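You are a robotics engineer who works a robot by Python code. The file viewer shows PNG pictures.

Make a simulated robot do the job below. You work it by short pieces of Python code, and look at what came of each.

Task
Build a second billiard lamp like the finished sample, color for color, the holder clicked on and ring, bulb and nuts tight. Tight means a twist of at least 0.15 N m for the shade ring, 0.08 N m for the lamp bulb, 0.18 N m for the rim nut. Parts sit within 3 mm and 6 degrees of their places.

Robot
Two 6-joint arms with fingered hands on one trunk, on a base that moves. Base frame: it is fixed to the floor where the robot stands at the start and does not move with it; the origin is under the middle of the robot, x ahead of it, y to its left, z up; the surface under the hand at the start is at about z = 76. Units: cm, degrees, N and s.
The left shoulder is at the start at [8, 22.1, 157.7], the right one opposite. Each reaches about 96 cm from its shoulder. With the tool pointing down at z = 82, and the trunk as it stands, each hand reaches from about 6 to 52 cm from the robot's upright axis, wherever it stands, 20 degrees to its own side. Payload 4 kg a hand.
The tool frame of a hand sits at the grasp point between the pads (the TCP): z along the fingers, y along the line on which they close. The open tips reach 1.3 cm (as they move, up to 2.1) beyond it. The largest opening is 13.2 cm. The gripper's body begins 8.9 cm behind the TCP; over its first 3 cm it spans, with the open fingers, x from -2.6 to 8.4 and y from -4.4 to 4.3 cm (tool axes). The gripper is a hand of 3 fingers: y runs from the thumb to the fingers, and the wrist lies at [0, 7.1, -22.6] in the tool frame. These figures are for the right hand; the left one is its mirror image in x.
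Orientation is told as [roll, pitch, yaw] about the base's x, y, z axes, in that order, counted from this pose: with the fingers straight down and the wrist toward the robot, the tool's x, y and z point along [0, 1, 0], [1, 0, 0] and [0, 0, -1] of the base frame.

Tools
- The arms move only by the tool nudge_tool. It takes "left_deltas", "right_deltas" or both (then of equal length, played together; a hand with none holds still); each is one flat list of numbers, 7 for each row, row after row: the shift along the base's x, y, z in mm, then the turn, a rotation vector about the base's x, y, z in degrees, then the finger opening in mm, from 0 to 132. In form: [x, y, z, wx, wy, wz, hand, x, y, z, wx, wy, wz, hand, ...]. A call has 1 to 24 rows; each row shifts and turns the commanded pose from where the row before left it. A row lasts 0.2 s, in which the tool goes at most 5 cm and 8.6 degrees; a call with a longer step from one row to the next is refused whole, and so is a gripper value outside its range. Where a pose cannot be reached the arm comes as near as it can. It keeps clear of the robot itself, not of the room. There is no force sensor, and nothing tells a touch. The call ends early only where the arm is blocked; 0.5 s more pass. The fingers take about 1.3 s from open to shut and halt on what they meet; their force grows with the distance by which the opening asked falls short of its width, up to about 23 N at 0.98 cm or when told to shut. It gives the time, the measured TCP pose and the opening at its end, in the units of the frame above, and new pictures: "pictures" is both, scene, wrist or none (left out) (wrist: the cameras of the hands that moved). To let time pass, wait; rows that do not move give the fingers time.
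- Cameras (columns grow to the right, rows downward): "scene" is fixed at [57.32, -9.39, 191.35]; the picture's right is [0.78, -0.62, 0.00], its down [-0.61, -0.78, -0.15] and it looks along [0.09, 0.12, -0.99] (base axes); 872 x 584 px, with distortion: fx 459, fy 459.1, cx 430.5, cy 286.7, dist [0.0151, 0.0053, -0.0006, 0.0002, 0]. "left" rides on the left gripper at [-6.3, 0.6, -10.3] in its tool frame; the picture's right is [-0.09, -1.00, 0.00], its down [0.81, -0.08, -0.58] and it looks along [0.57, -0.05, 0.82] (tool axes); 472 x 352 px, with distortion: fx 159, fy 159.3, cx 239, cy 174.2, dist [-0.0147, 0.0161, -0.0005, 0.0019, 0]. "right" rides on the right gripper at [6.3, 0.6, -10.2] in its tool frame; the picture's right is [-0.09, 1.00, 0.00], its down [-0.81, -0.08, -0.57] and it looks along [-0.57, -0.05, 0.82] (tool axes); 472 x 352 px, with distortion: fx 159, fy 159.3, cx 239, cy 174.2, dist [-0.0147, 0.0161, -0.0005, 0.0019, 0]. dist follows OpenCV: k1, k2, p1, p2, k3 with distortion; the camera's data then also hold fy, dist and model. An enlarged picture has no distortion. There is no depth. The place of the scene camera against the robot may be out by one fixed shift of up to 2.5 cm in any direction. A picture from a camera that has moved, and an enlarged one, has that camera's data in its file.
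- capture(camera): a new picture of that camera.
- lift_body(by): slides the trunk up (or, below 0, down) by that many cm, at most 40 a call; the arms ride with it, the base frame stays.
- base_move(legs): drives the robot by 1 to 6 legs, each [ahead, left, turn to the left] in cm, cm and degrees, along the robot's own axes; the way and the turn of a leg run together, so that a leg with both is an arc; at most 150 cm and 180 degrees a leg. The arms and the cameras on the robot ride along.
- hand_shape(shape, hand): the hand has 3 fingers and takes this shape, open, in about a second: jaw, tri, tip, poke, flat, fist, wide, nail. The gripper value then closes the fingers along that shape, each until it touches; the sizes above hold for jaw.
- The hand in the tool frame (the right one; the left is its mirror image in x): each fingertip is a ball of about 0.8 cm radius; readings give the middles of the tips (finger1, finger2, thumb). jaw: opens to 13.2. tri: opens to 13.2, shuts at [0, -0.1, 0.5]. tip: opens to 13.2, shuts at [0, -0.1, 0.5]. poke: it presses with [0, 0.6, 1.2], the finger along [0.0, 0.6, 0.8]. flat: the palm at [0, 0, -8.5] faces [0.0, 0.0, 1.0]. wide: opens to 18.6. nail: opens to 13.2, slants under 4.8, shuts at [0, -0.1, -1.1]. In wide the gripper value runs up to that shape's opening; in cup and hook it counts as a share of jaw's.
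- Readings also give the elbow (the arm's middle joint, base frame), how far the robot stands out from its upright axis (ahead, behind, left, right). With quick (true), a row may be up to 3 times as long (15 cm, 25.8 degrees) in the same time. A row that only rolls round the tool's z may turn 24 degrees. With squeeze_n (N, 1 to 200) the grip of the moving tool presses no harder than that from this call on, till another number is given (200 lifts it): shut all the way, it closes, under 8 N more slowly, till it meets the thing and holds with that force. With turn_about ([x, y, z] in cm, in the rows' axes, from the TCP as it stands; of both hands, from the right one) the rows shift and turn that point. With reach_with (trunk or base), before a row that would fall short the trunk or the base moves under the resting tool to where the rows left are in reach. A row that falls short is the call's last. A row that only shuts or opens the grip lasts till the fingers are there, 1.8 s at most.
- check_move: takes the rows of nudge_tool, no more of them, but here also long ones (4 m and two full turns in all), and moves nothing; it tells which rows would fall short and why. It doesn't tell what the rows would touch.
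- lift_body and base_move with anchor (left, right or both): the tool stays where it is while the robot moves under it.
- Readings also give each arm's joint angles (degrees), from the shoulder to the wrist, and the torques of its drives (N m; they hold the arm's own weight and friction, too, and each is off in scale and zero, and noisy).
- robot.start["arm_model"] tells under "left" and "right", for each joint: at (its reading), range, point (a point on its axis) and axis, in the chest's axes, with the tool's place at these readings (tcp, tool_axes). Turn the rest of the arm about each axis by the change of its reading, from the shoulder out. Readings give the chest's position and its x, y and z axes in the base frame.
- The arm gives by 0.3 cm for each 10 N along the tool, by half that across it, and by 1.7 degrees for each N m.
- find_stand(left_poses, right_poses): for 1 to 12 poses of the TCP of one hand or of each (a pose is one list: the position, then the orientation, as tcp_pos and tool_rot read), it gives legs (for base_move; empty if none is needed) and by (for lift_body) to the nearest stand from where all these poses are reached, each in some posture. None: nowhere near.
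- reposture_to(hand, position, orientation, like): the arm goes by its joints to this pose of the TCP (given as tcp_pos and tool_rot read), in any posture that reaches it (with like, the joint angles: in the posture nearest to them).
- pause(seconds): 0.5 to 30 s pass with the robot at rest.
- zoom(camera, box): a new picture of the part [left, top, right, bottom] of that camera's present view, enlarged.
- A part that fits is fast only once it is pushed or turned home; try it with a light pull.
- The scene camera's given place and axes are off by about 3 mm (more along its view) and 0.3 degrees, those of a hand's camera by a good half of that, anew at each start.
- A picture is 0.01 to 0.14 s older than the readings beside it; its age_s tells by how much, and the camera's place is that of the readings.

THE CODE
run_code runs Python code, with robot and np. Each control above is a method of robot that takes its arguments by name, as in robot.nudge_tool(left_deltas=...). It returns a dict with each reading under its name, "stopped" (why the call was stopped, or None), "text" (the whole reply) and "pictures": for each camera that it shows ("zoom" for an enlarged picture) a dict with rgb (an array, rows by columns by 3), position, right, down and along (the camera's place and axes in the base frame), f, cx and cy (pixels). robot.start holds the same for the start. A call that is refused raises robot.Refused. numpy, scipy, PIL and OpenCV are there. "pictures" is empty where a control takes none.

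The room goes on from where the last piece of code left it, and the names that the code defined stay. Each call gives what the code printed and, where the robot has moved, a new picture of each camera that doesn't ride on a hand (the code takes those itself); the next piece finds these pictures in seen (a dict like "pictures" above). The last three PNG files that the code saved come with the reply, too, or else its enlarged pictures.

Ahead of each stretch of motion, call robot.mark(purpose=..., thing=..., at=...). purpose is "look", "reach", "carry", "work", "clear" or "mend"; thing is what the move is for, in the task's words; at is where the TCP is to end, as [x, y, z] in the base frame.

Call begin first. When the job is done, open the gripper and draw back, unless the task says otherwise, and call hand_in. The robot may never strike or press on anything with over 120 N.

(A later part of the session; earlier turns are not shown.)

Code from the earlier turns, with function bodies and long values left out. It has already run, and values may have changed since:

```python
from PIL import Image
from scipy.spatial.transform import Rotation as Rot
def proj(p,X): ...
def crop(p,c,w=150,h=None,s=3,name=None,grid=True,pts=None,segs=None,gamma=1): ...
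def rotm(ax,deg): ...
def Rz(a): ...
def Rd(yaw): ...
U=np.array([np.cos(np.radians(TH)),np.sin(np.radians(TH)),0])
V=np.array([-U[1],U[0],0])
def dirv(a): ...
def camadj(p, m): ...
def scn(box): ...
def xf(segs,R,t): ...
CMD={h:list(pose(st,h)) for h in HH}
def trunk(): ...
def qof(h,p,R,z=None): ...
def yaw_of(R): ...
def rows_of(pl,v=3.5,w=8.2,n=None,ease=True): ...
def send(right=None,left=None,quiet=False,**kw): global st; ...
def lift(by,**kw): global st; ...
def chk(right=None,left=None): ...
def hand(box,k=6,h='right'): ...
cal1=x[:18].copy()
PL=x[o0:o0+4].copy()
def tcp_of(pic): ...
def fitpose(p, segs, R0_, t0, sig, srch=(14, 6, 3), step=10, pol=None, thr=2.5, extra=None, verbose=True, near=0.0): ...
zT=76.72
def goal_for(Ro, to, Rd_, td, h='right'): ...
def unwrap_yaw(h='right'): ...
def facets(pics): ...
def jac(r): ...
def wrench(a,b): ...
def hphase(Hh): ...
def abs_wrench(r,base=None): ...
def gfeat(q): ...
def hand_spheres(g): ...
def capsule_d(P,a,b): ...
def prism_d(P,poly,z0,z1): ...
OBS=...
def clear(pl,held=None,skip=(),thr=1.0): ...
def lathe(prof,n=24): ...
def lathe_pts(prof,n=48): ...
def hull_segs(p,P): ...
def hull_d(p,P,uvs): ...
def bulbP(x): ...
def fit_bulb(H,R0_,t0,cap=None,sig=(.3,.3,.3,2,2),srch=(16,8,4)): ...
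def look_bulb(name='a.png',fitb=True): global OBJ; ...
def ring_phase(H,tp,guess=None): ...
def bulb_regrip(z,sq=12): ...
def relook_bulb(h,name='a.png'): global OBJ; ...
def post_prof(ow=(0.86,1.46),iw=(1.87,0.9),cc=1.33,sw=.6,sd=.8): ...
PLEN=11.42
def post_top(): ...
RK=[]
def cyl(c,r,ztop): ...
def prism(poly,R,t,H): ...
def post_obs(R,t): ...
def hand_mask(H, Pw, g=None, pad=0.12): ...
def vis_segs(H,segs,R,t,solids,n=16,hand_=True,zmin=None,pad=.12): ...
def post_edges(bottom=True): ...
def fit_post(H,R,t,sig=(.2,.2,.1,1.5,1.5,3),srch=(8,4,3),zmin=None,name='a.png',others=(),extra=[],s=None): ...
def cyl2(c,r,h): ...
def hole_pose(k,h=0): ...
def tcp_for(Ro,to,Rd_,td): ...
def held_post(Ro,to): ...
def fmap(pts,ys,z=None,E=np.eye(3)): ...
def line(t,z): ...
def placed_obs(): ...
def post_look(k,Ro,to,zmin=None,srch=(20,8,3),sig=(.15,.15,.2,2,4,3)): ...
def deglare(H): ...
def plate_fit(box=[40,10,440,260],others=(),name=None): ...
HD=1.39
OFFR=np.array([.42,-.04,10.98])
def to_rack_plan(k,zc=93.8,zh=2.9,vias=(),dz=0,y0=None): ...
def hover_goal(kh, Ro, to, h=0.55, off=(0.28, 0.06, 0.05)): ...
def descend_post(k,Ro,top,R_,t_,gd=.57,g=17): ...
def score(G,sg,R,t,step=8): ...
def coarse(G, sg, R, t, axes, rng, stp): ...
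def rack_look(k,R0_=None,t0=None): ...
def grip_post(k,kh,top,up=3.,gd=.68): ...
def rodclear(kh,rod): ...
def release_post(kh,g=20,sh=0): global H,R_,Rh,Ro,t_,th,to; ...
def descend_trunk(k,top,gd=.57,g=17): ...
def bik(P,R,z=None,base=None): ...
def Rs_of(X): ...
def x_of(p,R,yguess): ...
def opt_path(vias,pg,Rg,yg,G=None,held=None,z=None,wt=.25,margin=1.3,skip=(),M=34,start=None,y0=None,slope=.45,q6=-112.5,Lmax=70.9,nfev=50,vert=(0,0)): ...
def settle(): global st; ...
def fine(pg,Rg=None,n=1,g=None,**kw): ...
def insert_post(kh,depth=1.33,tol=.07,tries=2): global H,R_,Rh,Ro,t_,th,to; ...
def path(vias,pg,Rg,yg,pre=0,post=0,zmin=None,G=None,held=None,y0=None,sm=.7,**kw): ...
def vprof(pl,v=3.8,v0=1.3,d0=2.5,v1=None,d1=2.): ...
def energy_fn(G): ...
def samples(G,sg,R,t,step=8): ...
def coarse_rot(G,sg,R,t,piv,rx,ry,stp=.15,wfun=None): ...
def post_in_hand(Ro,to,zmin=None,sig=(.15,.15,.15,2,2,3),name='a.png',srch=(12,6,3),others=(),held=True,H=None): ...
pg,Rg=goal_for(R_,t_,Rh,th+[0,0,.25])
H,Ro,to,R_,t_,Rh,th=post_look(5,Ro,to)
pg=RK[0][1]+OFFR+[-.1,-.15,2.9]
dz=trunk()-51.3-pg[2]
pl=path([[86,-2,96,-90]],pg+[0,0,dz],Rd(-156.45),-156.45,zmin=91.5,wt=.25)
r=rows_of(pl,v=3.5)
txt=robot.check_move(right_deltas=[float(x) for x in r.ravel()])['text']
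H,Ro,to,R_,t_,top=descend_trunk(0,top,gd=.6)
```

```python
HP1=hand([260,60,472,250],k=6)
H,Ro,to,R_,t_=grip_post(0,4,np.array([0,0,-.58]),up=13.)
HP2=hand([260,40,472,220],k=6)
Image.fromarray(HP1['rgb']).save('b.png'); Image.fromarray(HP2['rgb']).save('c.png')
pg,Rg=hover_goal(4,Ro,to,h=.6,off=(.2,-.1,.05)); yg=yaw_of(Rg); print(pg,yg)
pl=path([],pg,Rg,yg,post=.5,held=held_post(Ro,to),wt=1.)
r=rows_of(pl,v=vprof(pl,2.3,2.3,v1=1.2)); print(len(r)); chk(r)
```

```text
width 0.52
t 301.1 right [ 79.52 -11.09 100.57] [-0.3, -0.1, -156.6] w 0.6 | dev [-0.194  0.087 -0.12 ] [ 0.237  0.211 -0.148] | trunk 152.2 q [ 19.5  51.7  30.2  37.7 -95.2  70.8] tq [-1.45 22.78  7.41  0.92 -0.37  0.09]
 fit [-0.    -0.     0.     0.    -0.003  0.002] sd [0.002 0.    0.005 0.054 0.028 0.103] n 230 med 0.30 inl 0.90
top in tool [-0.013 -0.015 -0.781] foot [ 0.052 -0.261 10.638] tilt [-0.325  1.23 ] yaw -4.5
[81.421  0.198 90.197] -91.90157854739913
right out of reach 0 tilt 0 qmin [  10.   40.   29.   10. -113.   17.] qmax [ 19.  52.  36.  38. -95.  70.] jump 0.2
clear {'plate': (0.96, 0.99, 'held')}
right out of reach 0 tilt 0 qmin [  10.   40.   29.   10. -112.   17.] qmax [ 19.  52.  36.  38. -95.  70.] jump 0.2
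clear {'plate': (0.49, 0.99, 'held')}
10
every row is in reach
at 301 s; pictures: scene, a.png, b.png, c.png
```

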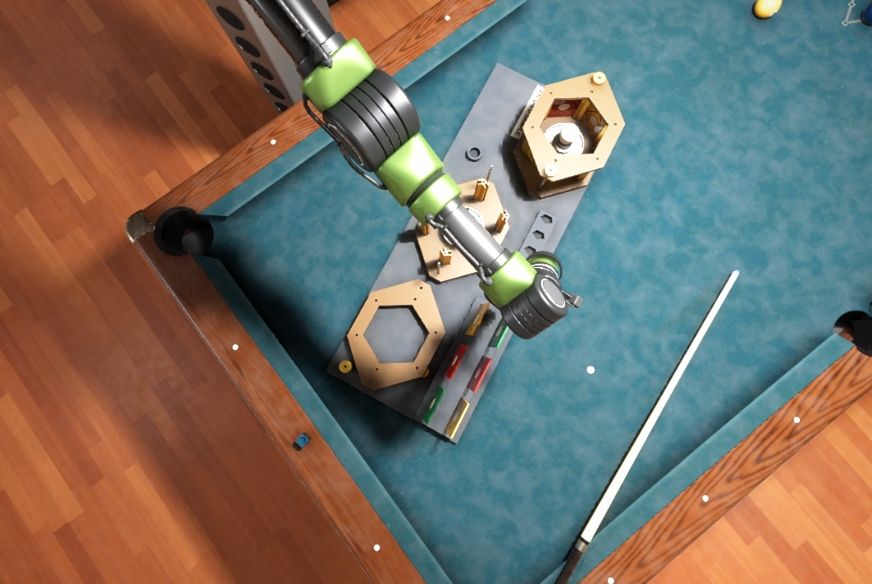

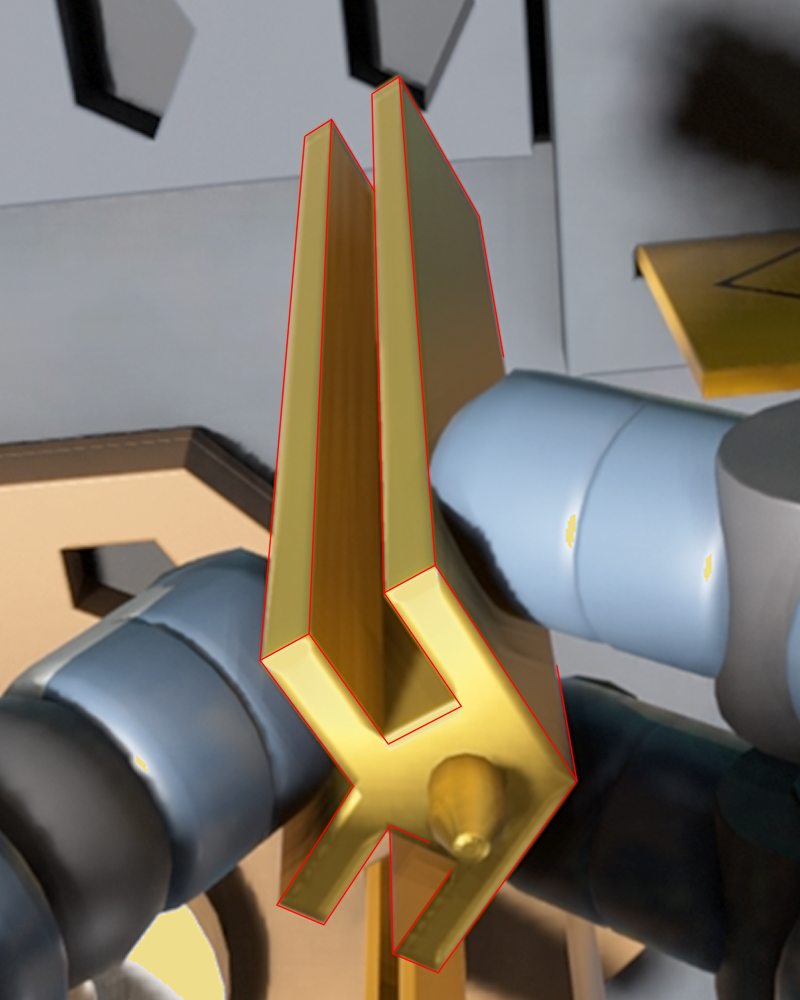

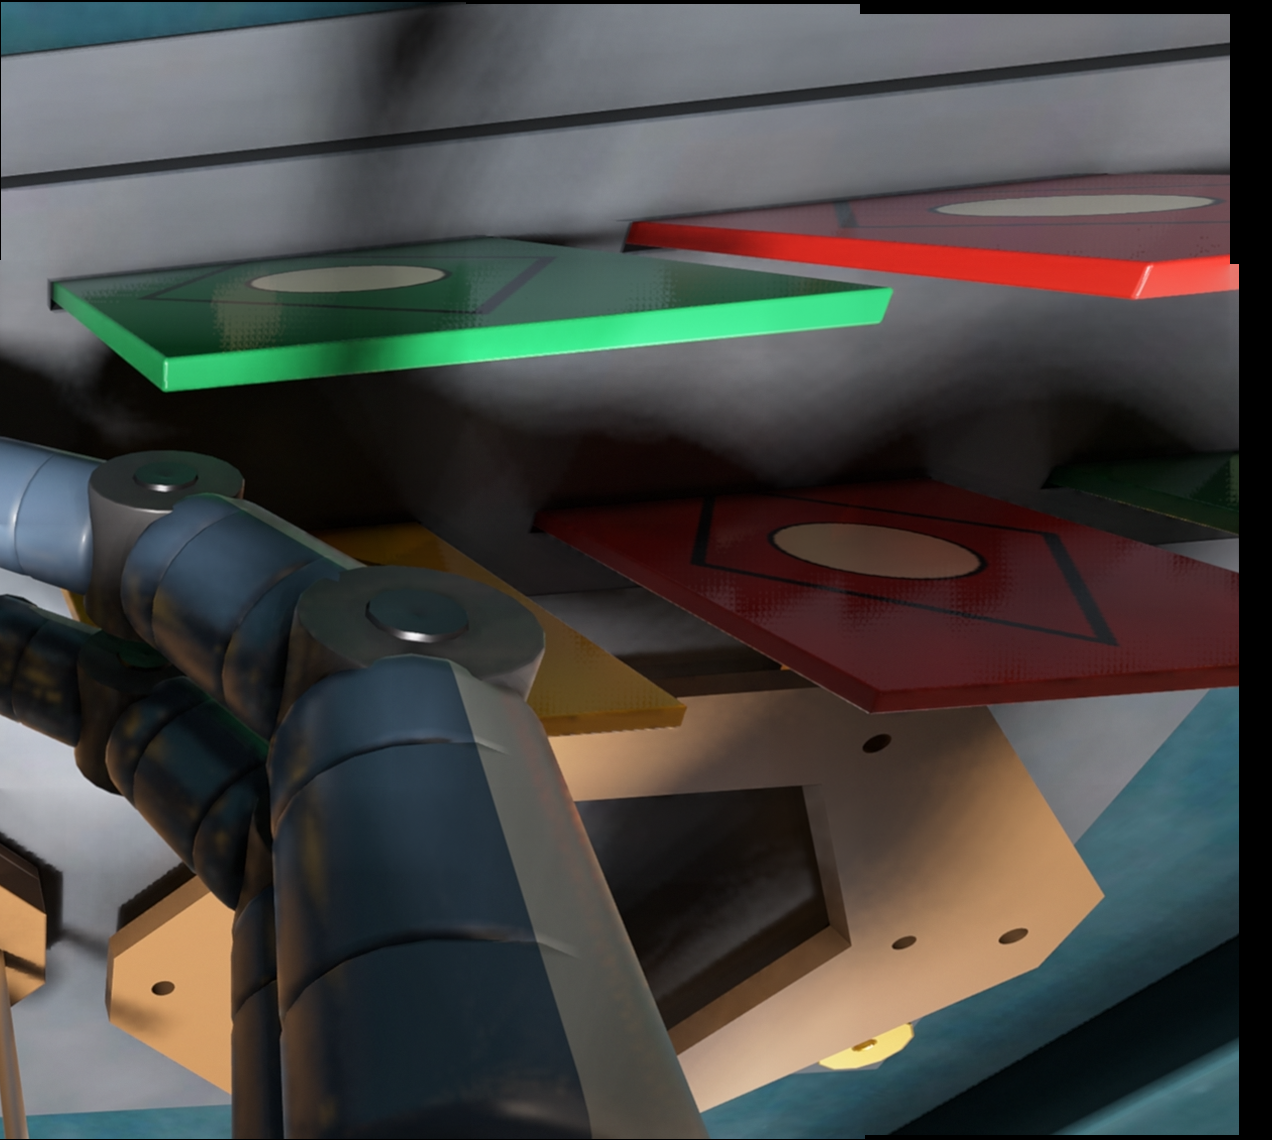

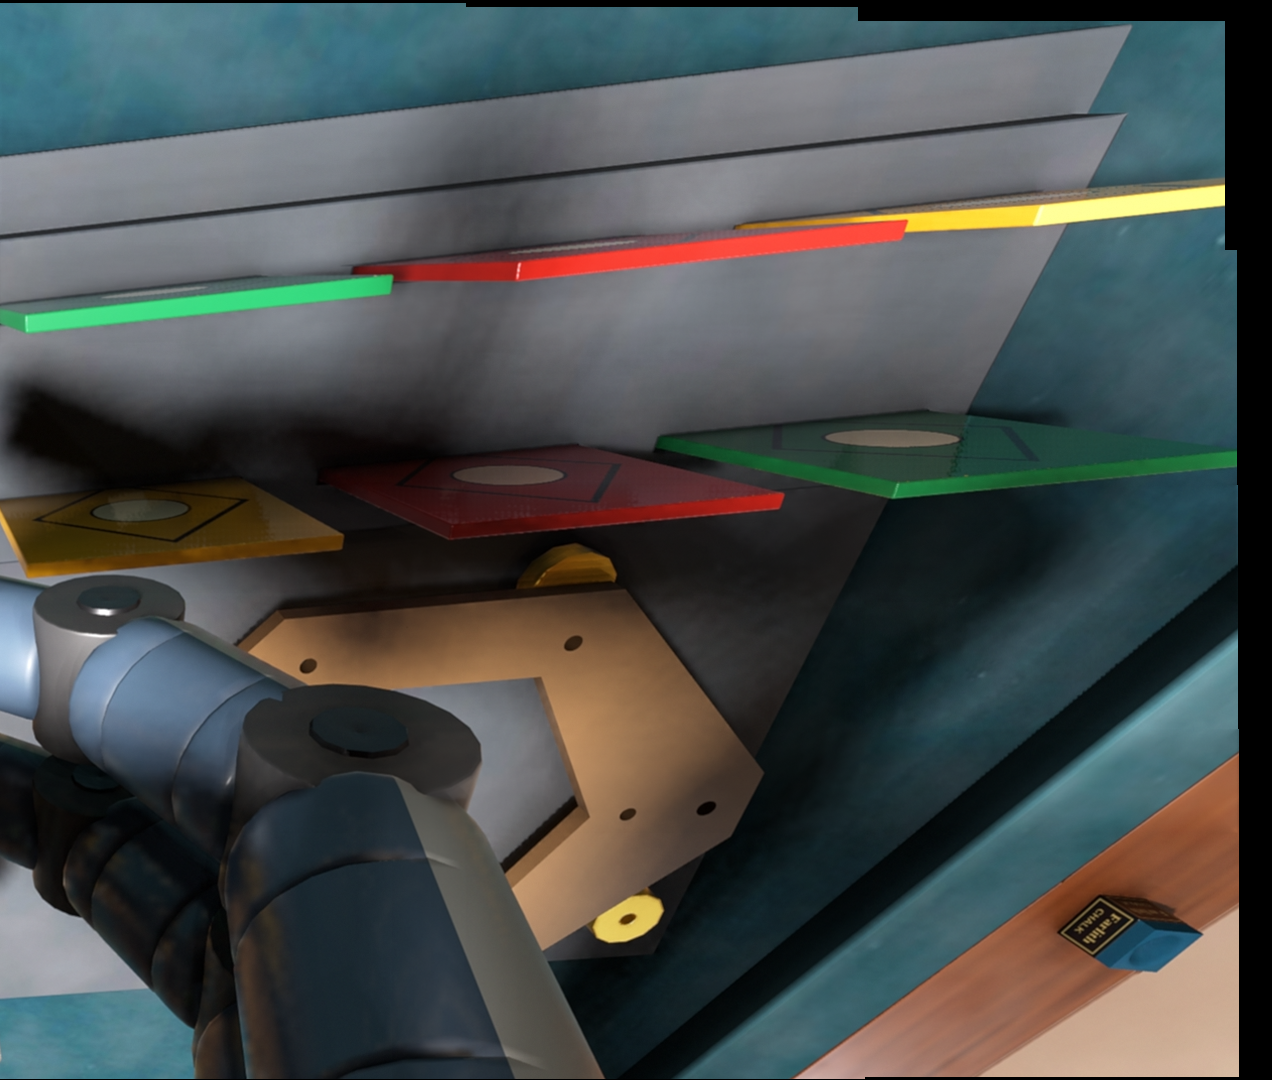

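```python
send(r)
H,Ro,to,R_,t_,Rh,th=post_look(4,Ro,to)
assert np.linalg.norm((Rh.T@(t_-th))[:2])<.7
def insert_post(kh,depth=1.33,tol=.075,tries=2):
    global H,Ro,to,R_,t_,Rh,th
    e=Rh.T@(t_-th); rot=lambda:np.degrees(Rot.from_matrix(Rh.T@R_).magnitude())
    for it in range(tries):
        if np.linalg.norm(e[:2])<tol and rot()<1.5: break
        if rot()>.9: pg,Rg=goal_for(R_,t_,Rh,th+[0,0,.3])
        else: pg,Rg=CMD['right'][0]+Rh@[-e[0],-e[1],np.clip(.3-e[2],-.5,.1)],CMD['right'][1]
        fine(pg,Rg,n=2)
        H,Ro,to,R_,t_,Rh,th=post_look(kh,Ro,to,srch=(10,5,3)); e=Rh.T@(t_-th)
    assert np.linalg.norm(e[:2])<tol+.03,'off'
    z0=(to+Ro[:,2]*PLEN)[2]
    lift(-.35-e[2])
    H,Ro,to,R_,t_,Rh,th=post_look(kh,Ro,to,srch=(10,5,3),zmin=79.); e=Rh.T@(t_-th)
    assert e[2]<-.17 and abs((to+Ro[:,2]*PLEN)[2]-z0)<.1,'not in'
    lift(-depth-e[2])
    H,Ro,to,R_,t_,Rh,th=post_look(kh,Ro,to,srch=(10,5,3),zmin=79.)
insert_post(4)
```

```text
t 304.6 right [81.33  0.3  90.02] [-1.2, -1.6, -92.1] w 0.6 | dev [-0.091  0.102 -0.177] [ 0.008  0.3   -0.204] | trunk 152.3 q [  10.7   39.7   34.9    9.8 -111.7   16.9] tq [-1.25 20.55  6.46  0.42 -0.54  0.02]
 fit [ 0.    -0.     0.     0.     0.    -0.001] sd [0.002 0.    0.007 0.044 0.025 0.112] n 240 med 0.29 inl 0.89
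top in tool [-0.016 -0.004 -0.794] foot [ 0.106 -0.314 10.623] tilt [-0.609  1.553] yaw -4.7
 fit [-0.047  0.02  -0.007  0.    -0.    -0.054] sd [0.013 0.006 0.013 0.    0.    0.077] n 73 med 0.26 inl 0.90
foot in hole frame [-0.025 -0.042  0.546] rot [-0.585 -0.079 -0.245]
t 305.5 right [81.34  0.32 89.31] [-1.2, -1.6, -92.1] w 0.6 | dev [-0.081  0.122  0.009] [ 0.008  0.3   -0.204] | trunk 151.34 q [  10.7   39.7   34.9    9.8 -111.6   16.9] tq [-1.62 20.82  6.61  0.49 -0.64  0.06]
 fit [ 0.    -0.     0.     0.004 -0.     0.   ] sd [0.002 0.    0.007 0.176 0.029 0.121] n 215 med 0.36 inl 0.89
top in tool [-0.009 -0.011 -0.807] foot [ 0.144 -0.278 10.609] tilt [-0.771  1.337] yaw -4.6
 fit [ 0.043 -0.083  0.057  0.    -0.    -0.103] sd [0.012 0.006 0.014 0.    0.    0.071] n 67 med 0.31 inl 0.91
foot in hole frame [ 0.022 -0.003 -0.267] rot [-0.28  -0.267 -0.14 ]
t 306.5 right [81.35  0.32 88.3 ] [-1.2, -1.6, -92.0] w 0.62 | dev [-0.071  0.122  0.061] [ 0.008  0.3   -0.104] | trunk 150.13 q [  10.7   39.7   35.     9.8 -111.7   17. ] tq [-1.15 19.43  5.74  0.46 -0.41  0.08]
 fit [ 0.    -0.     0.    -0.004  0.    -0.001] sd [0.002 0.    0.007 0.207 0.034 0.119] n 214 med 0.34 inl 0.86
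top in tool [-0.011 -0.001 -0.833] foot [ 0.138 -0.321 10.582] tilt [-0.746  1.607] yaw -4.7
 fit [ 0.002 -0.056 -0.046  0.    -0.    -0.119] sd [0.011 0.006 0.013 0.    0.    0.067] n 64 med 0.26 inl 0.91
foot in hole frame [-0.046  0.038 -1.226] rot [-0.43  -0.058 -0.212]
at 306 s; pictures: scene, b.png, a.png
```

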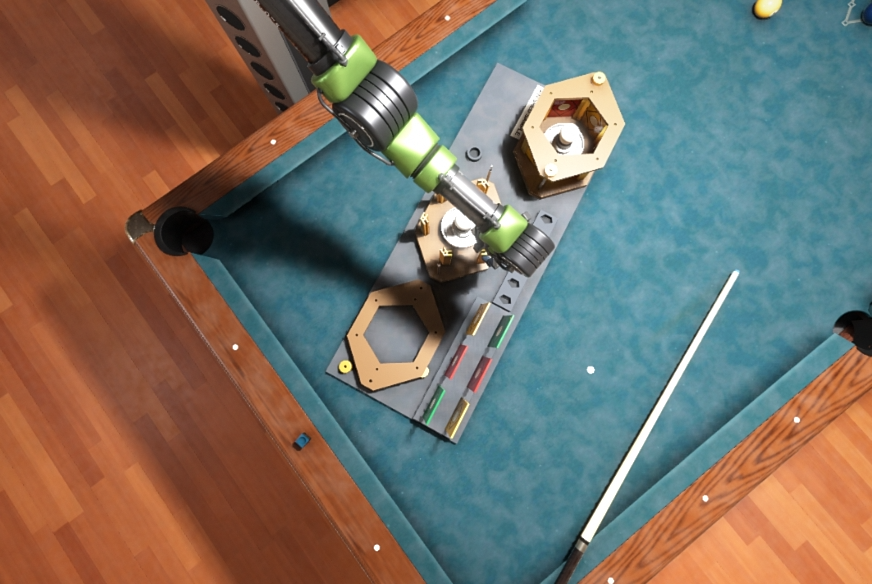

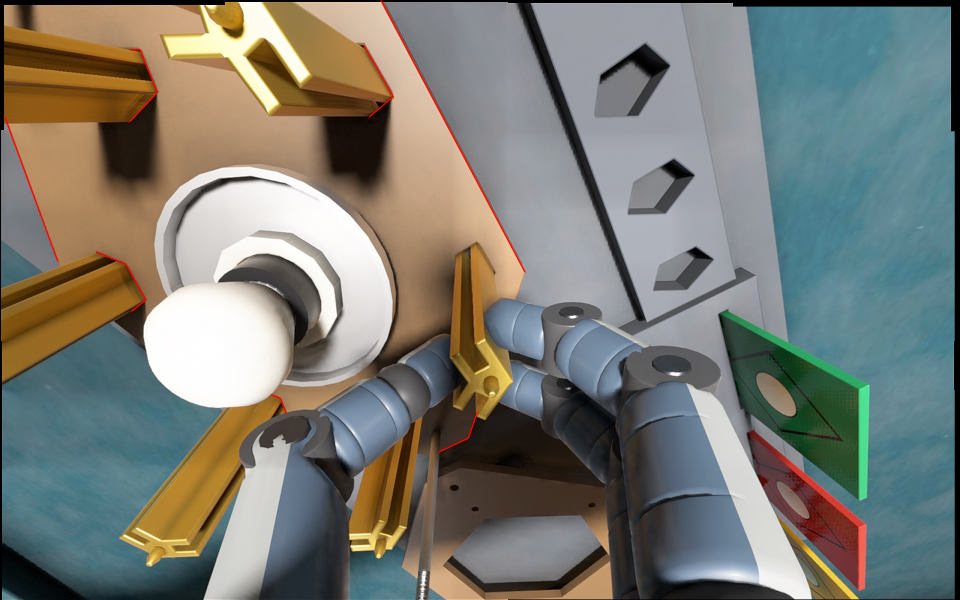

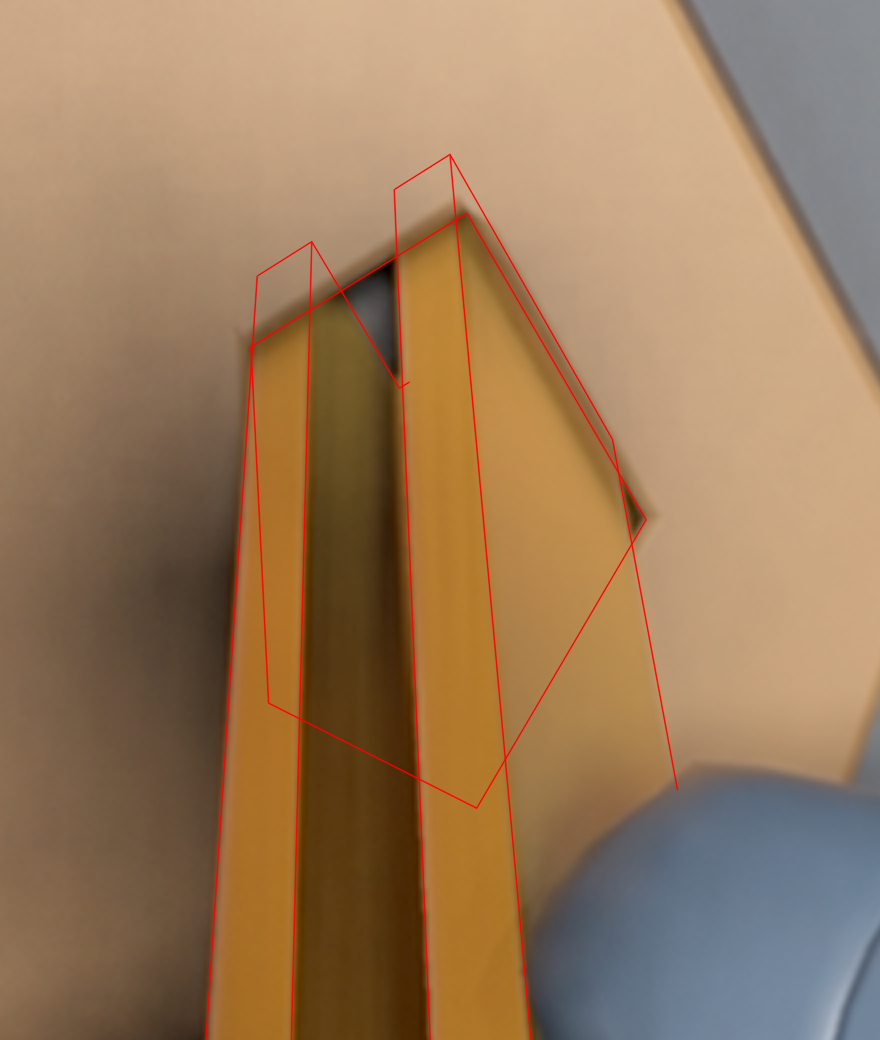

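```python
release_post(4)
PW,PHh,PT=8.25,9.92,.4
def pane_edges(w=None,h=None,t=None):
    w=(w or PW)/2; h=h or PHh; t=(t or PT)/2   # x = normal, y = width, z up from the foot
    C=lambda a,b,c:np.array([a*t,b*w,c*h]); E=[]
    for c in(0,1):
        for a in(-1,1): E.append((C(a,-1,c),C(a,1,c)))
        for b in(-1,1): E.append((C(-1,b,c),C(1,b,c)))
    for a in(-1,1):
        for b in(-1,1): E.append((C(a,b,0),C(a,b,1)))
    return E
def pane_solid(R,t,w=None,h=None,th=None): w=(w or PW)/2; a=(th or PT)/2; return prism([[-a,-w],[a,-w],[a,w],[-a,w]],R,t,h or PHh)
PN=[(Rz(113.55),np.array([53.05,-24.65,zT])+U*10.95*(i%3)+V*6*(i//3)) for i in range(6)]
S=scn([405,290,530,452]); sg=[]
for i in range(6):
    R,t=PN[i]; s_=vis_segs(S,pane_edges(),R,t,[pane_solid(R,t)],hand_=False,zmin=78.2); t=coarse(S,s_,R,t,np.eye(3)[:2],(.6,.6),.04)
    R,t=fitpose(S,s_,R,t,[.2,.2,1e-4,1e-4,1.,1],srch=(4,3,2),step=4,near=.4); PN[i]=(R,t); sg+=xf(s_,R,t); print(i,t,t+R[:,2]*PHh,Rot.from_matrix(Rz(-113.55)@R).as_rotvec(degrees=True))
crop(S,proj(S,(PN[1][1]+PN[4][1])/2+[0,0,5]),220,290,s=2,name='a.png',segs=sg,grid=False);
sg=[]
for i in range(6): R,t=PN[i]; sg+=xf(vis_segs(HP2,pane_edges(),R,t,[pane_solid(R,t)],hand_=False,zmin=78.),R,t)
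crop(HP2,(630,380),630,260,s=1.2,name='b.png',segs=sg,grid=False);
```

```text
fit [ 0.    -0.     0.     0.003  0.    -0.001] sd [0.002 0.    0.006 0.17  0.033 0.093] n 240 med 0.30 inl 0.85
top in tool [-0.014  0.015 -0.894] foot [ 0.191 -0.315 10.518] tilt [-1.026  1.656] yaw -4.6
 fit [ 0.115 -0.027  0.134  0.    -0.    -0.007] sd [0.011 0.006 0.012 0.    0.    0.064] n 68 med 0.28 inl 0.93
foot in hole frame [-0.044  0.073 -1.24 ] rot [-0.092  0.03  -0.106]
 fit [ 1.05   0.011 -0.     0.    -6.19   0.115] sd [0.179 0.033 0.    0.    1.056 0.252] n 68 med 0.06 inl 0.96
0 [ 52.7   -24.132  76.72 ] [ 53.129 -25.112  86.582] [ 0.    -6.19   0.115]
 fit [ 0.937 -0.001  0.    -0.    -5.561 -0.02 ] sd [0.234 0.02  0.    0.    1.376 0.266] n 62 med 0.06 inl 1.00
1 [ 62.846 -19.842  76.72 ] [ 63.23  -20.723  86.593] [-0.    -5.561 -0.02 ]
 fit [ 1.005  0.05  -0.    -0.    -5.952  0.095] sd [0.143 0.035 0.    0.    0.846 0.282] n 68 med 0.30 inl 0.97
2 [ 72.902 -15.371  76.72 ] [ 73.314 -16.314  86.587] [-0.    -5.952  0.095]
 fit [ 0.04   0.055  0.    -0.    -0.174 -0.016] sd [0.119 0.064 0.    0.    0.688 0.261] n 56 med 0.18 inl 0.98
3 [ 50.561 -19.649  76.72 ] [ 50.573 -19.676  86.64 ] [-0.    -0.174 -0.016]
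 fit [ 0.035  0.011  0.     0.    -0.328  0.005] sd [0.146 0.049 0.    0.    0.841 0.268] n 54 med 0.07 inl 1.00
4 [ 60.812 -15.167  76.72 ] [ 60.835 -15.219  86.64 ] [ 0.    -0.328  0.005]
 fit [ 0.042  0.043 -0.    -0.    -0.374 -0.056] sd [0.149 0.049 0.    0.    0.863 0.275] n 53 med 0.06 inl 0.96
5 [ 70.91  -10.745  76.72 ] [ 70.936 -10.804  86.64 ] [-0.    -0.374 -0.056]
at 308 s; pictures: scene, a.png, b.png
```

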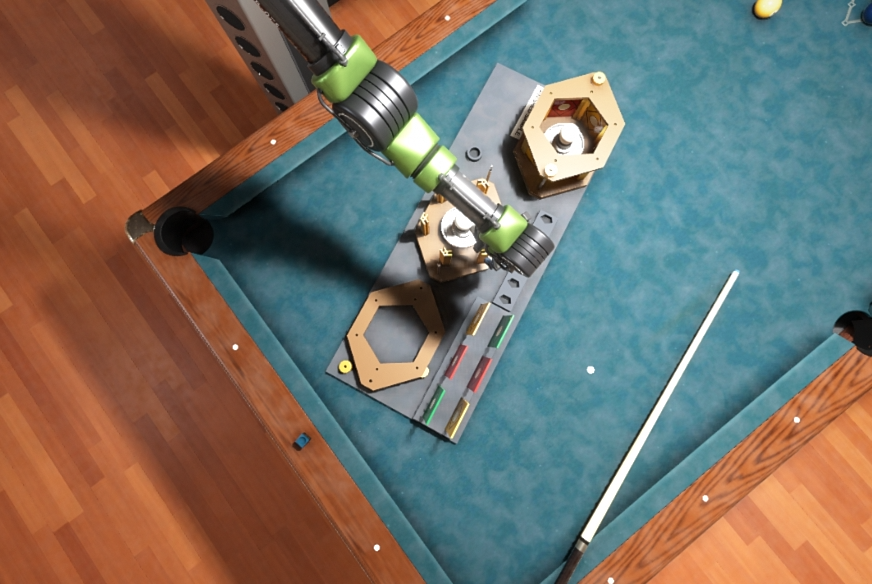

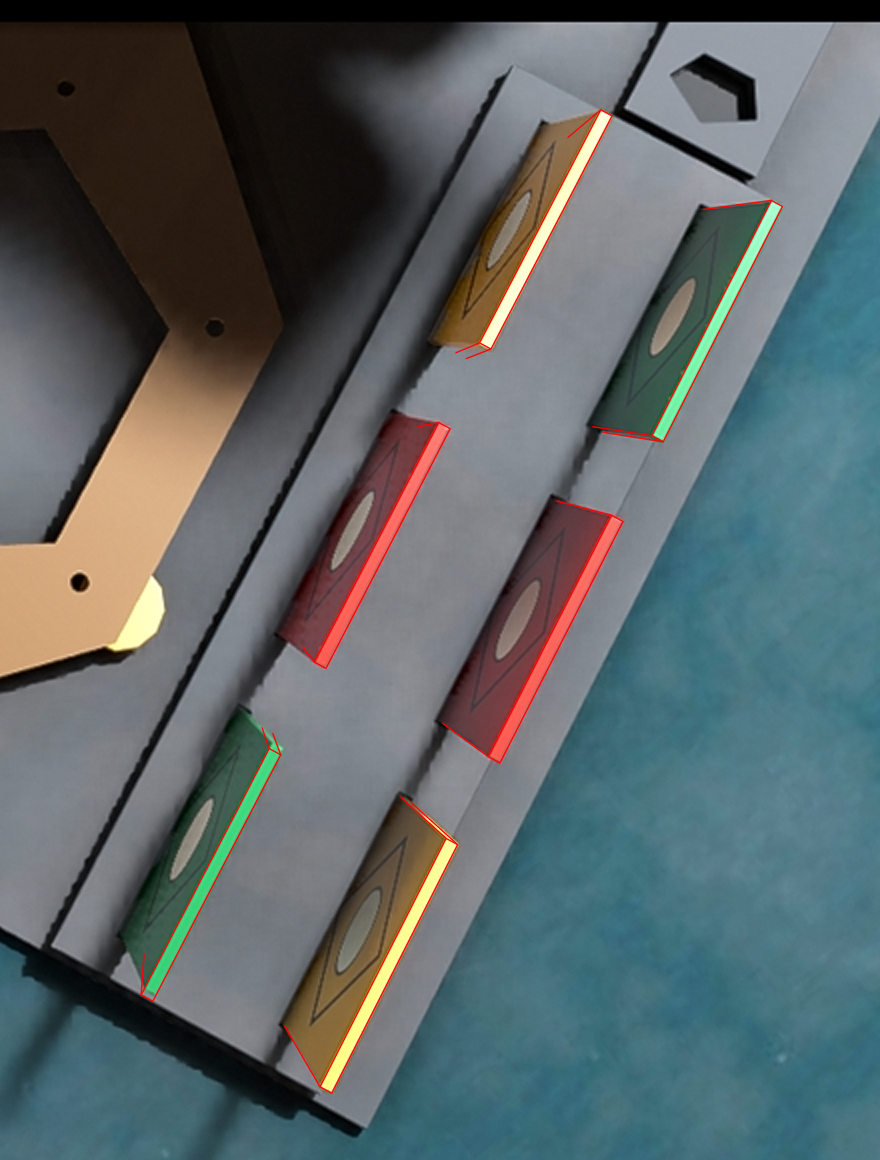

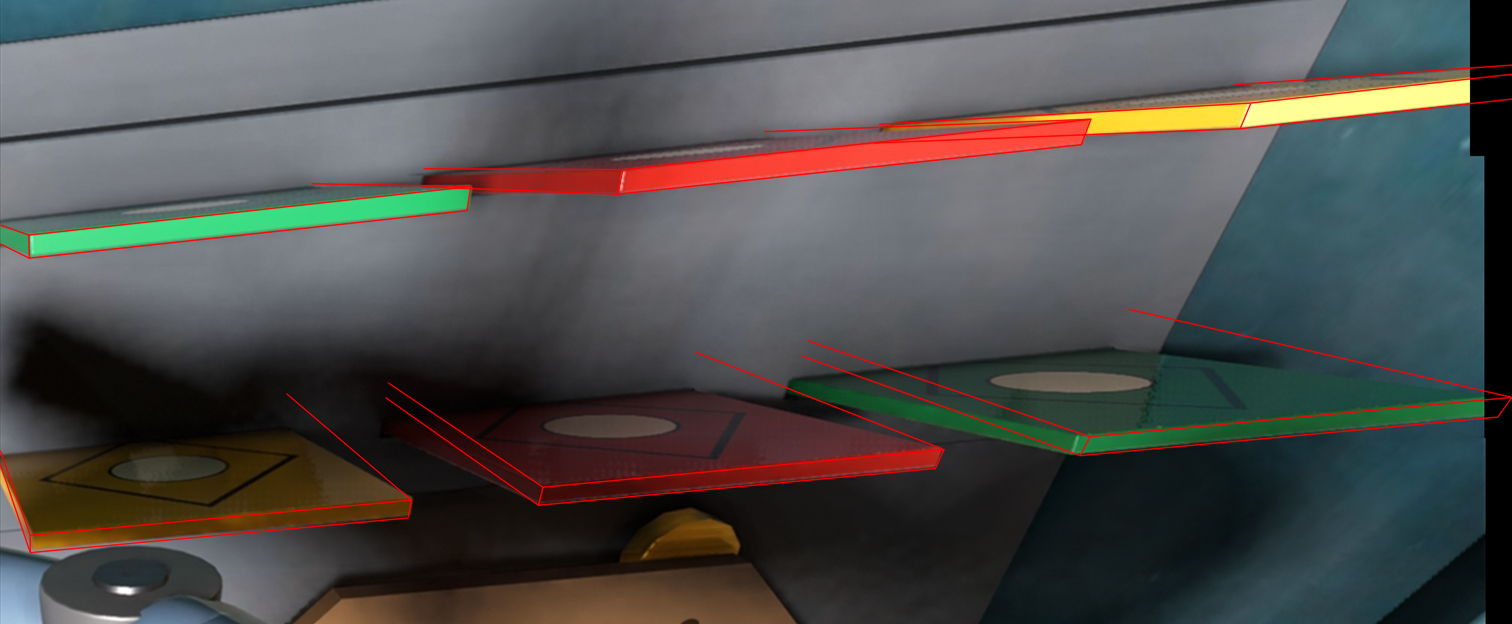

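```python
PN=[]
for i,top in enumerate([[53.129,-25.112],[63.23,-20.723],[73.314,-16.314],[50.573,-19.676],[60.835,-15.219],[70.936,-10.804]]):
    R=Rz(113.55)@rotm((0,1,0),-6.7); PN.append((R,np.r_[top,86.6]-R[:,2]*PHh))
for nm,Q,c,w,h,s in(('a.png',HP1,(630,450),630,330,1.2),('b.png',HP2,(630,380),630,260,1.2)):
    sg=[]; sol=[pane_solid(*p) for p in PN]
    for i in range(6): R,t=PN[i]; sg+=xf(vis_segs(Q,pane_edges(),R,t,sol,hand_=False,zmin=78.),R,t)
    crop(Q,c,w,h,s=s,name=nm,segs=sg,grid=False)
```

```text
at 308 s; pictures: a.png, b.png
```

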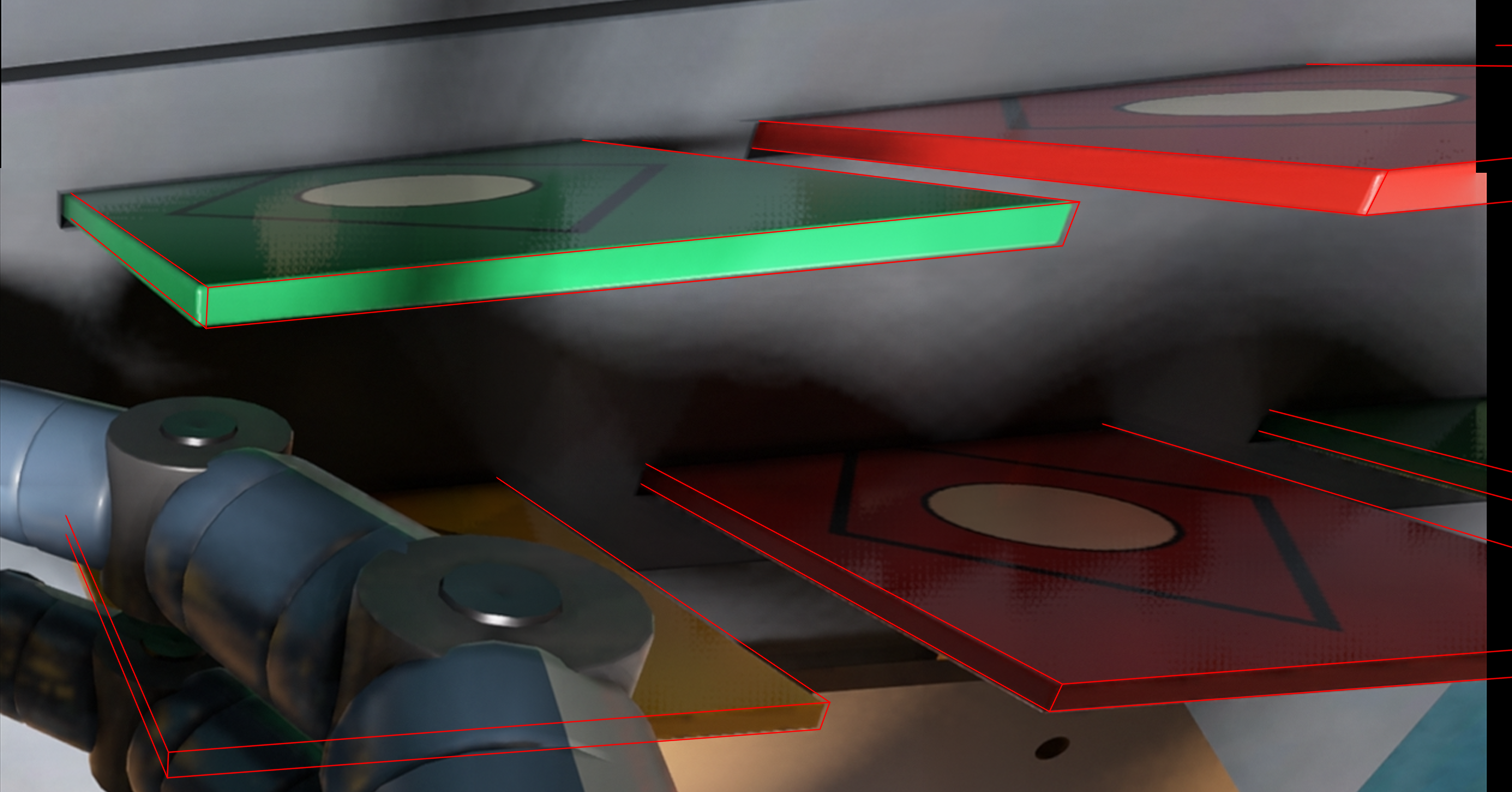

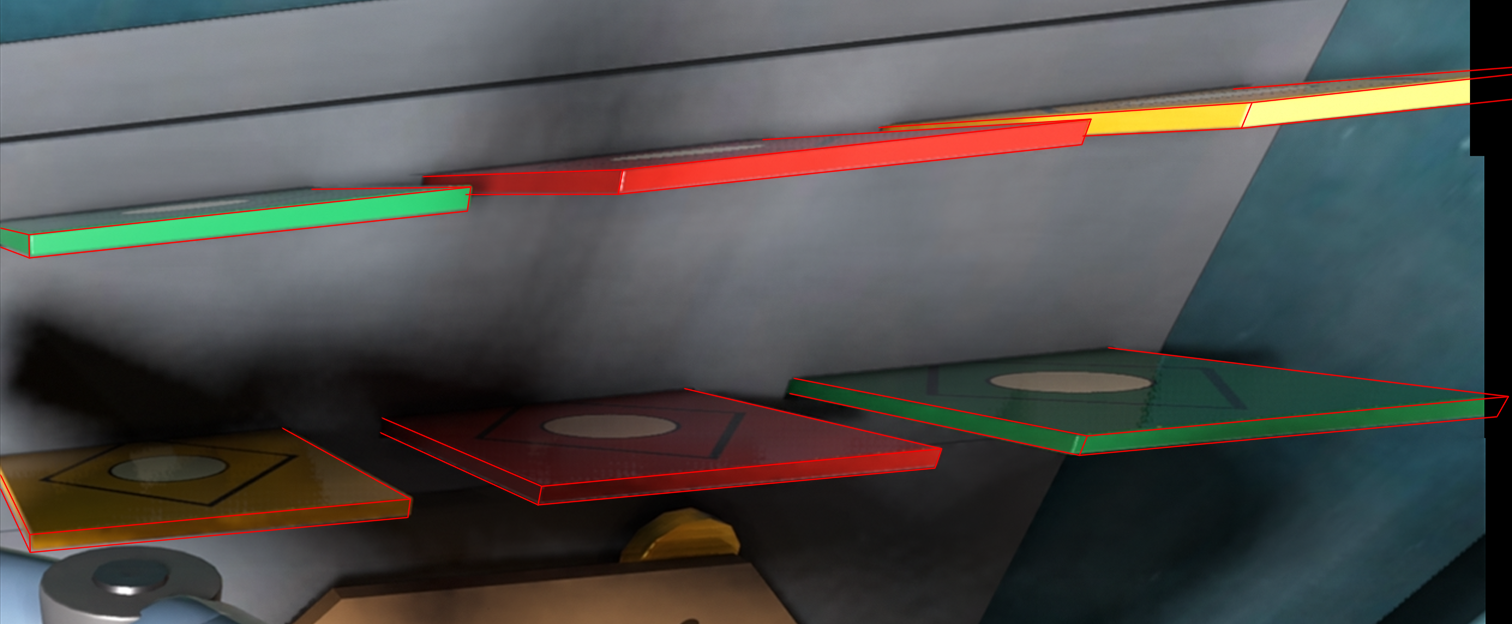

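```python
GDP=2.0; APO=8.216
def slot_pose(s,h=0):
    a=PL[3]+30+60*s; return Rz(a),np.r_[PL[:2]+APO*dirv(a)[:2],PL[2]+h]
def Rroll(yaw,b,tl=0): return Rd(yaw)@rotm((0,1,0),b)@rotm((1,0,0),tl)
def window(p,R,base=None,lo=100,hi=175):
    zs=np.arange(lo,hi,.5); ok=[]
    for z in zs:
        q,L=bik(p[None],R[None],z,base); q=q[0]; ok.append(L[0]<71.2 and q[4]>-113.7 and abs(q[5])<169.5 and q[1]<120 and q[2]<145 and abs(q[0])<105)
    ok=np.array(ok); return (zs[ok].min(),zs[ok].max()) if ok.any() else None
print('pane picks (trunk window)')
for i in range(6):
    p=PN[i][1]+V*.3; p[2]=zT+PHh-GDP
    print(i,p.round(1),[(b,window(p,Rroll(113.55,b))) for b in(-25,-15,0,15,25)])
print('slots at hover (z 97.2), trunk must be <=158.5')
for s in range(6):
    R,t=slot_pose(s); p=t*[1,1,0]+[0,0,97.2]
    for fl in(0,180): print(s,round((yaw_of(Rd(PL[3]+30+60*s+fl)))),[(b,window(p,Rroll(PL[3]+30+60*s+fl,b,-2.5))) for b in(-25,-15,0,15,25)])
print(Rroll(113.55,15)[:,2],Rroll(113.55,0,-2.5)[:,2],V)
```

```text
pane picks (trunk window)
0 [ 52.5 -23.8  84.6] [(-25, None), (-15, None), (0, (np.float64(100.0), np.float64(117.5))), (15, (np.float64(100.0), np.float64(130.5))), (25, (np.float64(100.0), np.float64(134.0)))]
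1 [ 62.6 -19.4  84.6] [(-25, (np.float64(100.0), np.float64(120.5))), (-15, (np.float64(100.0), np.float64(129.5))), (0, (np.float64(100.0), np.float64(138.0))), (15, (np.float64(100.0), np.float64(142.0))), (25, (np.float64(100.0), np.float64(143.5)))]
2 [ 72.7 -15.   84.6] [(-25, (np.float64(113.0), np.float64(137.0))), (-15, (np.float64(109.0), np.float64(141.5))), (0, (np.float64(100.0), np.float64(146.5))), (15, (np.float64(100.0), np.float64(148.0))), (25, (np.float64(100.0), np.float64(144.0)))]
3 [ 50.  -18.3  84.6] [(-25, None), (-15, (np.float64(100.0), np.float64(120.0))), (0, (np.float64(100.0), np.float64(134.0))), (15, (np.float64(100.0), np.float64(141.0))), (25, (np.float64(100.0), np.float64(143.5)))]
4 [ 60.3 -13.9  84.6] [(-25, (np.float64(100.0), np.float64(134.5))), (-15, (np.float64(100.0), np.float64(140.5))), (0, (np.float64(100.0), np.float64(147.0))), (15, (np.float64(100.0), np.float64(150.0))), (25, (np.float64(100.0), np.float64(151.0)))]
5 [70.4 -9.5 84.6] [(-25, (np.float64(116.5), np.float64(146.0))), (-15, (np.float64(112.5), np.float64(149.5))), (0, (np.float64(100.0), np.float64(153.5))), (15, (np.float64(100.0), np.float64(155.0))), (25, (np.float64(100.0), np.float64(150.0)))]
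slots at hover (z 97.2), trunk must be <=158.5
0 54 [(-25, (np.float64(126.0), np.float64(174.5))), (-15, (np.float64(130.5), np.float64(174.5))), (0, (np.float64(137.0), np.float64(174.5))), (15, (np.float64(143.5), np.float64(174.5))), (25, (np.float64(147.0), np.float64(171.0)))]
0 -126 [(-25, (np.float64(162.0), np.float64(167.0))), (-15, (np.float64(161.0), np.float64(171.5))), (0, (np.float64(157.0), np.float64(174.5))), (15, (np.float64(151.0), np.float64(174.5))), (25, (np.float64(145.5), np.float64(174.5)))]
1 114 [(-25, (np.float64(126.5), np.float64(174.5))), (-15, (np.float64(150.0), np.float64(174.5))), (0, None), (15, (np.float64(127.5), np.float64(174.5))), (25, (np.float64(125.5), np.float64(174.5)))]
1 -66 [(-25, (np.float64(168.5), np.float64(174.5))), (-15, (np.float64(168.5), np.float64(174.5))), (0, (np.float64(168.5), np.float64(174.5))), (15, (np.float64(168.5), np.float64(174.5))), (25, (np.float64(168.5), np.float64(174.0)))]
2 174 [(-25, (np.float64(150.0), np.float64(169.0))), (-15, (np.float64(146.5), np.float64(173.5))), (0, (np.float64(140.0), np.float64(174.5))), (15, (np.float64(132.5), np.float64(174.5))), (25, (np.float64(127.0), np.float64(174.5)))]
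2 -6 [(-25, (np.float64(140.5), np.float64(174.5))), (-15, (np.float64(146.5), np.float64(174.5))), (0, (np.float64(154.0), np.float64(174.5))), (15, (np.float64(158.5), np.float64(171.0))), (25, (np.float64(160.0), np.float64(166.0)))]
3 -126 [(-25, None), (-15, (np.float64(158.5), np.float64(161.0))), (0, (np.float64(158.0), np.float64(167.0))), (15, (np.float64(155.5), np.float64(170.5))), (25, (np.float64(152.5), np.float64(171.0)))]
3 54 [(-25, (np.float64(119.5), np.float64(174.5))), (-15, (np.float64(123.5), np.float64(174.5))), (0, (np.float64(127.5), np.float64(174.5))), (15, (np.float64(130.5), np.float64(169.5))), (25, (np.float64(132.0), np.float64(165.0)))]
4 -66 [(-25, (np.float64(158.0), np.float64(158.0))), (-15, (np.float64(159.0), np.float64(160.0))), (0, (np.float64(159.5), np.float64(160.5))), (15, (np.float64(158.5), np.float64(159.0))), (25, None)]
4 114 [(-25, (np.float64(115.0), np.float64(170.5))), (-15, (np.float64(156.5), np.float64(172.5))), (0, None), (15, (np.float64(118.0), np.float64(173.5))), (25, (np.float64(114.5), np.float64(171.5)))]
5 -6 [(-25, (np.float64(149.5), np.float64(173.0))), (-15, (np.float64(153.0), np.float64(172.0))), (0, (np.float64(157.0), np.float64(168.5))), (15, (np.float64(158.0), np.float64(162.0))), (25, (np.float64(156.5), np.float64(156.5)))]
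5 174 [(-25, (np.float64(136.0), np.float64(164.5))), (-15, (np.float64(133.5), np.float64(169.5))), (0, (np.float64(129.5), np.float64(174.5))), (15, (np.float64(125.0), np.float64(174.5))), (25, (np.float64(121.0), np.float64(174.5)))]
[-0.237 -0.103 -0.966] [-0.017  0.04  -0.999] [-0.397  0.918  0.   ]
at 308 s; pictures: none, as the robot has not moved
```

```python
del OBS['panes']; OBS['prack']=prism([[-5.4,-2.4],[27.3,-2.4],[27.3,8.4],[-5.4,8.4]],Rz(23.55),PN[0][1]*[1,1,0]+[0,0,zT],1.3)
for i in range(6): OBS['pn%d'%i]=pane_solid(*PN[i])
OBS['rim']=cyl([53.5,-.92],14.5,79.2)
ROLL=15; COL=['amber','red','green','green','red','amber']
def pick_pose(i): 
    p=PN[i][1]+V*.3; p[2]=zT+PHh-GDP; return p,Rroll(113.55,ROLL)
OFFP=np.array([.2,-.05,.08])
lift(3.2)
pg,Rg=pick_pose(5); pg=pg+OFFP; dz=trunk()-145.8; print(dz)
pl=path([[77,-5,92,-170]],pg+[0,0,dz],Rg,-246.45,zmin=91.,wt=.25,G=([0,.2,.8,1],[20,20,43,43]),y0=unwrap_yaw())
print(pl['X'][::25].round(1)); r=rows_of(pl,v=3.5); print(len(r)); chk(r)
clear(dict(P=np.array([pg-OFFP+[0,0,z] for z in np.linspace(0,6,19)]),R=[Rg]*19,G=[43]*19),thr=0)
```

```text
t 308.8 right [81.31  0.18 91.34] [-1.2, -1.6, -92.0] w 1.99 | dev [-0.111 -0.018 -0.099] [ 0.008  0.3   -0.104] | trunk 153.23 q [  10.7   39.7   35.3    9.8 -111.9   17. ] tq [-1.2  19.63  6.9   0.52 -0.65  0.08]
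7.429999999999978
right out of reach 0 tilt 0 qmin [  10.   23.   35.   -0. -112.   17.] qmax [ 20.  40.  65.  32. -44. 158.] jump 1.0
clear {'post4': (1.3, 0.06, 38)}
right out of reach 0 tilt 0 qmin [  10.   23.   35.   -0. -112.   17.] qmax [ 20.  40.  65.  32. -44. 158.] jump 0.8
clear {'post4': (1.3, 0.16, 38)}
[[  81.4    0.2   91.4  -91.9   -1.6    1.    20. ]
 [  80.3   -0.4   91.9 -104.8   -1.9    2.    20. ]
 [  79.3   -1.    92.2 -117.6   -2.2    3.1   20. ]
 [  78.4   -1.9   92.3 -130.6   -2.6    4.2   22. ]
 [  77.5   -2.7   92.3 -143.5   -3.     5.2   25.2]
 [  76.6   -3.6   92.3 -156.4   -3.4    6.3   28.4]
 [  75.7   -4.4   92.3 -169.4   -3.8    7.4   31.6]
 [  74.9   -5.3   92.2 -182.3   -4.2    8.4   34.8]
 [  74.    -6.1   92.2 -195.2   -4.5    9.5   38. ]
 [  73.1   -7.    92.2 -208.2   -4.9   10.6   41.2]
 [  72.3   -7.8   92.2 -221.1   -5.3   11.7   43. ]
 [  71.4   -8.7   92.2 -234.    -5.6   12.7   43. ]]
21
every row is in reach
clear {'pn2': (1.49, 0.0, 32), 'pn5': (0.56, 0.32, 26)}
at 309 s; pictures: scene
```

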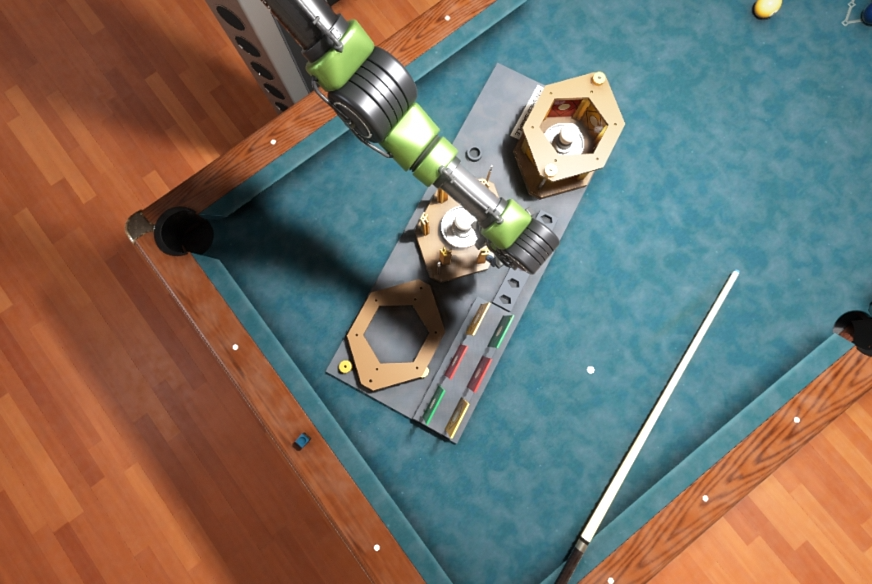

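```python
robot.mark(purpose='reach',thing='amber pane',at=[float(x) for x in pg])
send(r)
def fit_pane(H,R,t,zmin=None,sig=(.2,.3,.2,1,2,2),piv=None,srch=(8,5,3),others=(),verbose=True):
    piv=np.array([0,0,PHh-2.5]) if piv is None else piv
    for it in range(2):
        sg=vis_segs(H,pane_edges(),R,t,[pane_solid(R,t)]+list(others),zmin=zmin,n=24); sg2=[(a-piv,b-piv) for a,b in sg]
        R,tt=fitpose(H,sg2,R,t+R@piv,sig,srch=srch if it==0 else srch[-2:],step=8,verbose=verbose and it==1,near=.3); t=tt-R@piv
    return R,t,sg
def pane_rack_look(i,name='a.png'):
    H=hand([190,20,310,260],k=5); R,t=PN[i]; t=t+[0,0,.1]; sg=vis_segs(H,pane_edges(),R,t,[pane_solid(R,t)],zmin=78.2)
    t=coarse(H,sg,R,t,[V,U],(.5,.5),.05); R,t,sg=fit_pane(H,R,t,zmin=78.2,sig=(.2,.2,.05,1e-4,.5,.5))
    crop(H,np.array(H['rgb'].shape[1::-1])/2,300,600,s=.9,name=name,segs=xf(sg,R,t),grid=False,gamma=.8)
    p_,Rt=tcp_of(camadj(H,-cal1[12:18])); print('foot',t,'top',t+R[:,2]*PHh,'tcp',p_,'lean',Rot.from_matrix(Rz(-113.55)@R).as_rotvec(degrees=True))
    want=t+V*.3+[0,0,PHh-GDP]; d=want-p_; print('to go: U %.2f V %.2f z %.2f'%(d@U,d@V,d[2])); return H,R,t,d
H,R_,t_,d=pane_rack_look(5)
S=scn([405,165,530,285]); sg=[]
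for k in range(6): sg+=xf(post_top(),*hole_pose(k,-HD))
crop(S,proj(S,PL[:3]+[0,0,10]),290,280,s=1.8,name='b.png',segs=sg,grid=False);
```

```text
t 313.4 right [70.44 -9.52 92.21] [15.0, -0.2, 113.6] w 4.18 | dev [-0.114 -0.002  0.06 ] [0.184 0.079 0.053] | trunk 153.33 q [ 18.4  23.   63.3   0.2 -44.  157.1] tq [-1.68 16.54  8.37  0.21  0.58  0.01]
 fit [-0.001 -0.    -0.005  0.     0.     0.003] sd [0.009 0.01  0.044 0.    0.186 0.116] n 67 med 0.16 inl 0.99
foot [70.437 -9.776 76.646] top [ 70.881 -10.797  86.503] tcp [70.449 -9.298 92.268] lean [ 0.006 -6.445 -0.11 ]
to go: U -0.20 V -0.13 z -7.70
at 313 s; pictures: scene, a.png, b.png
```

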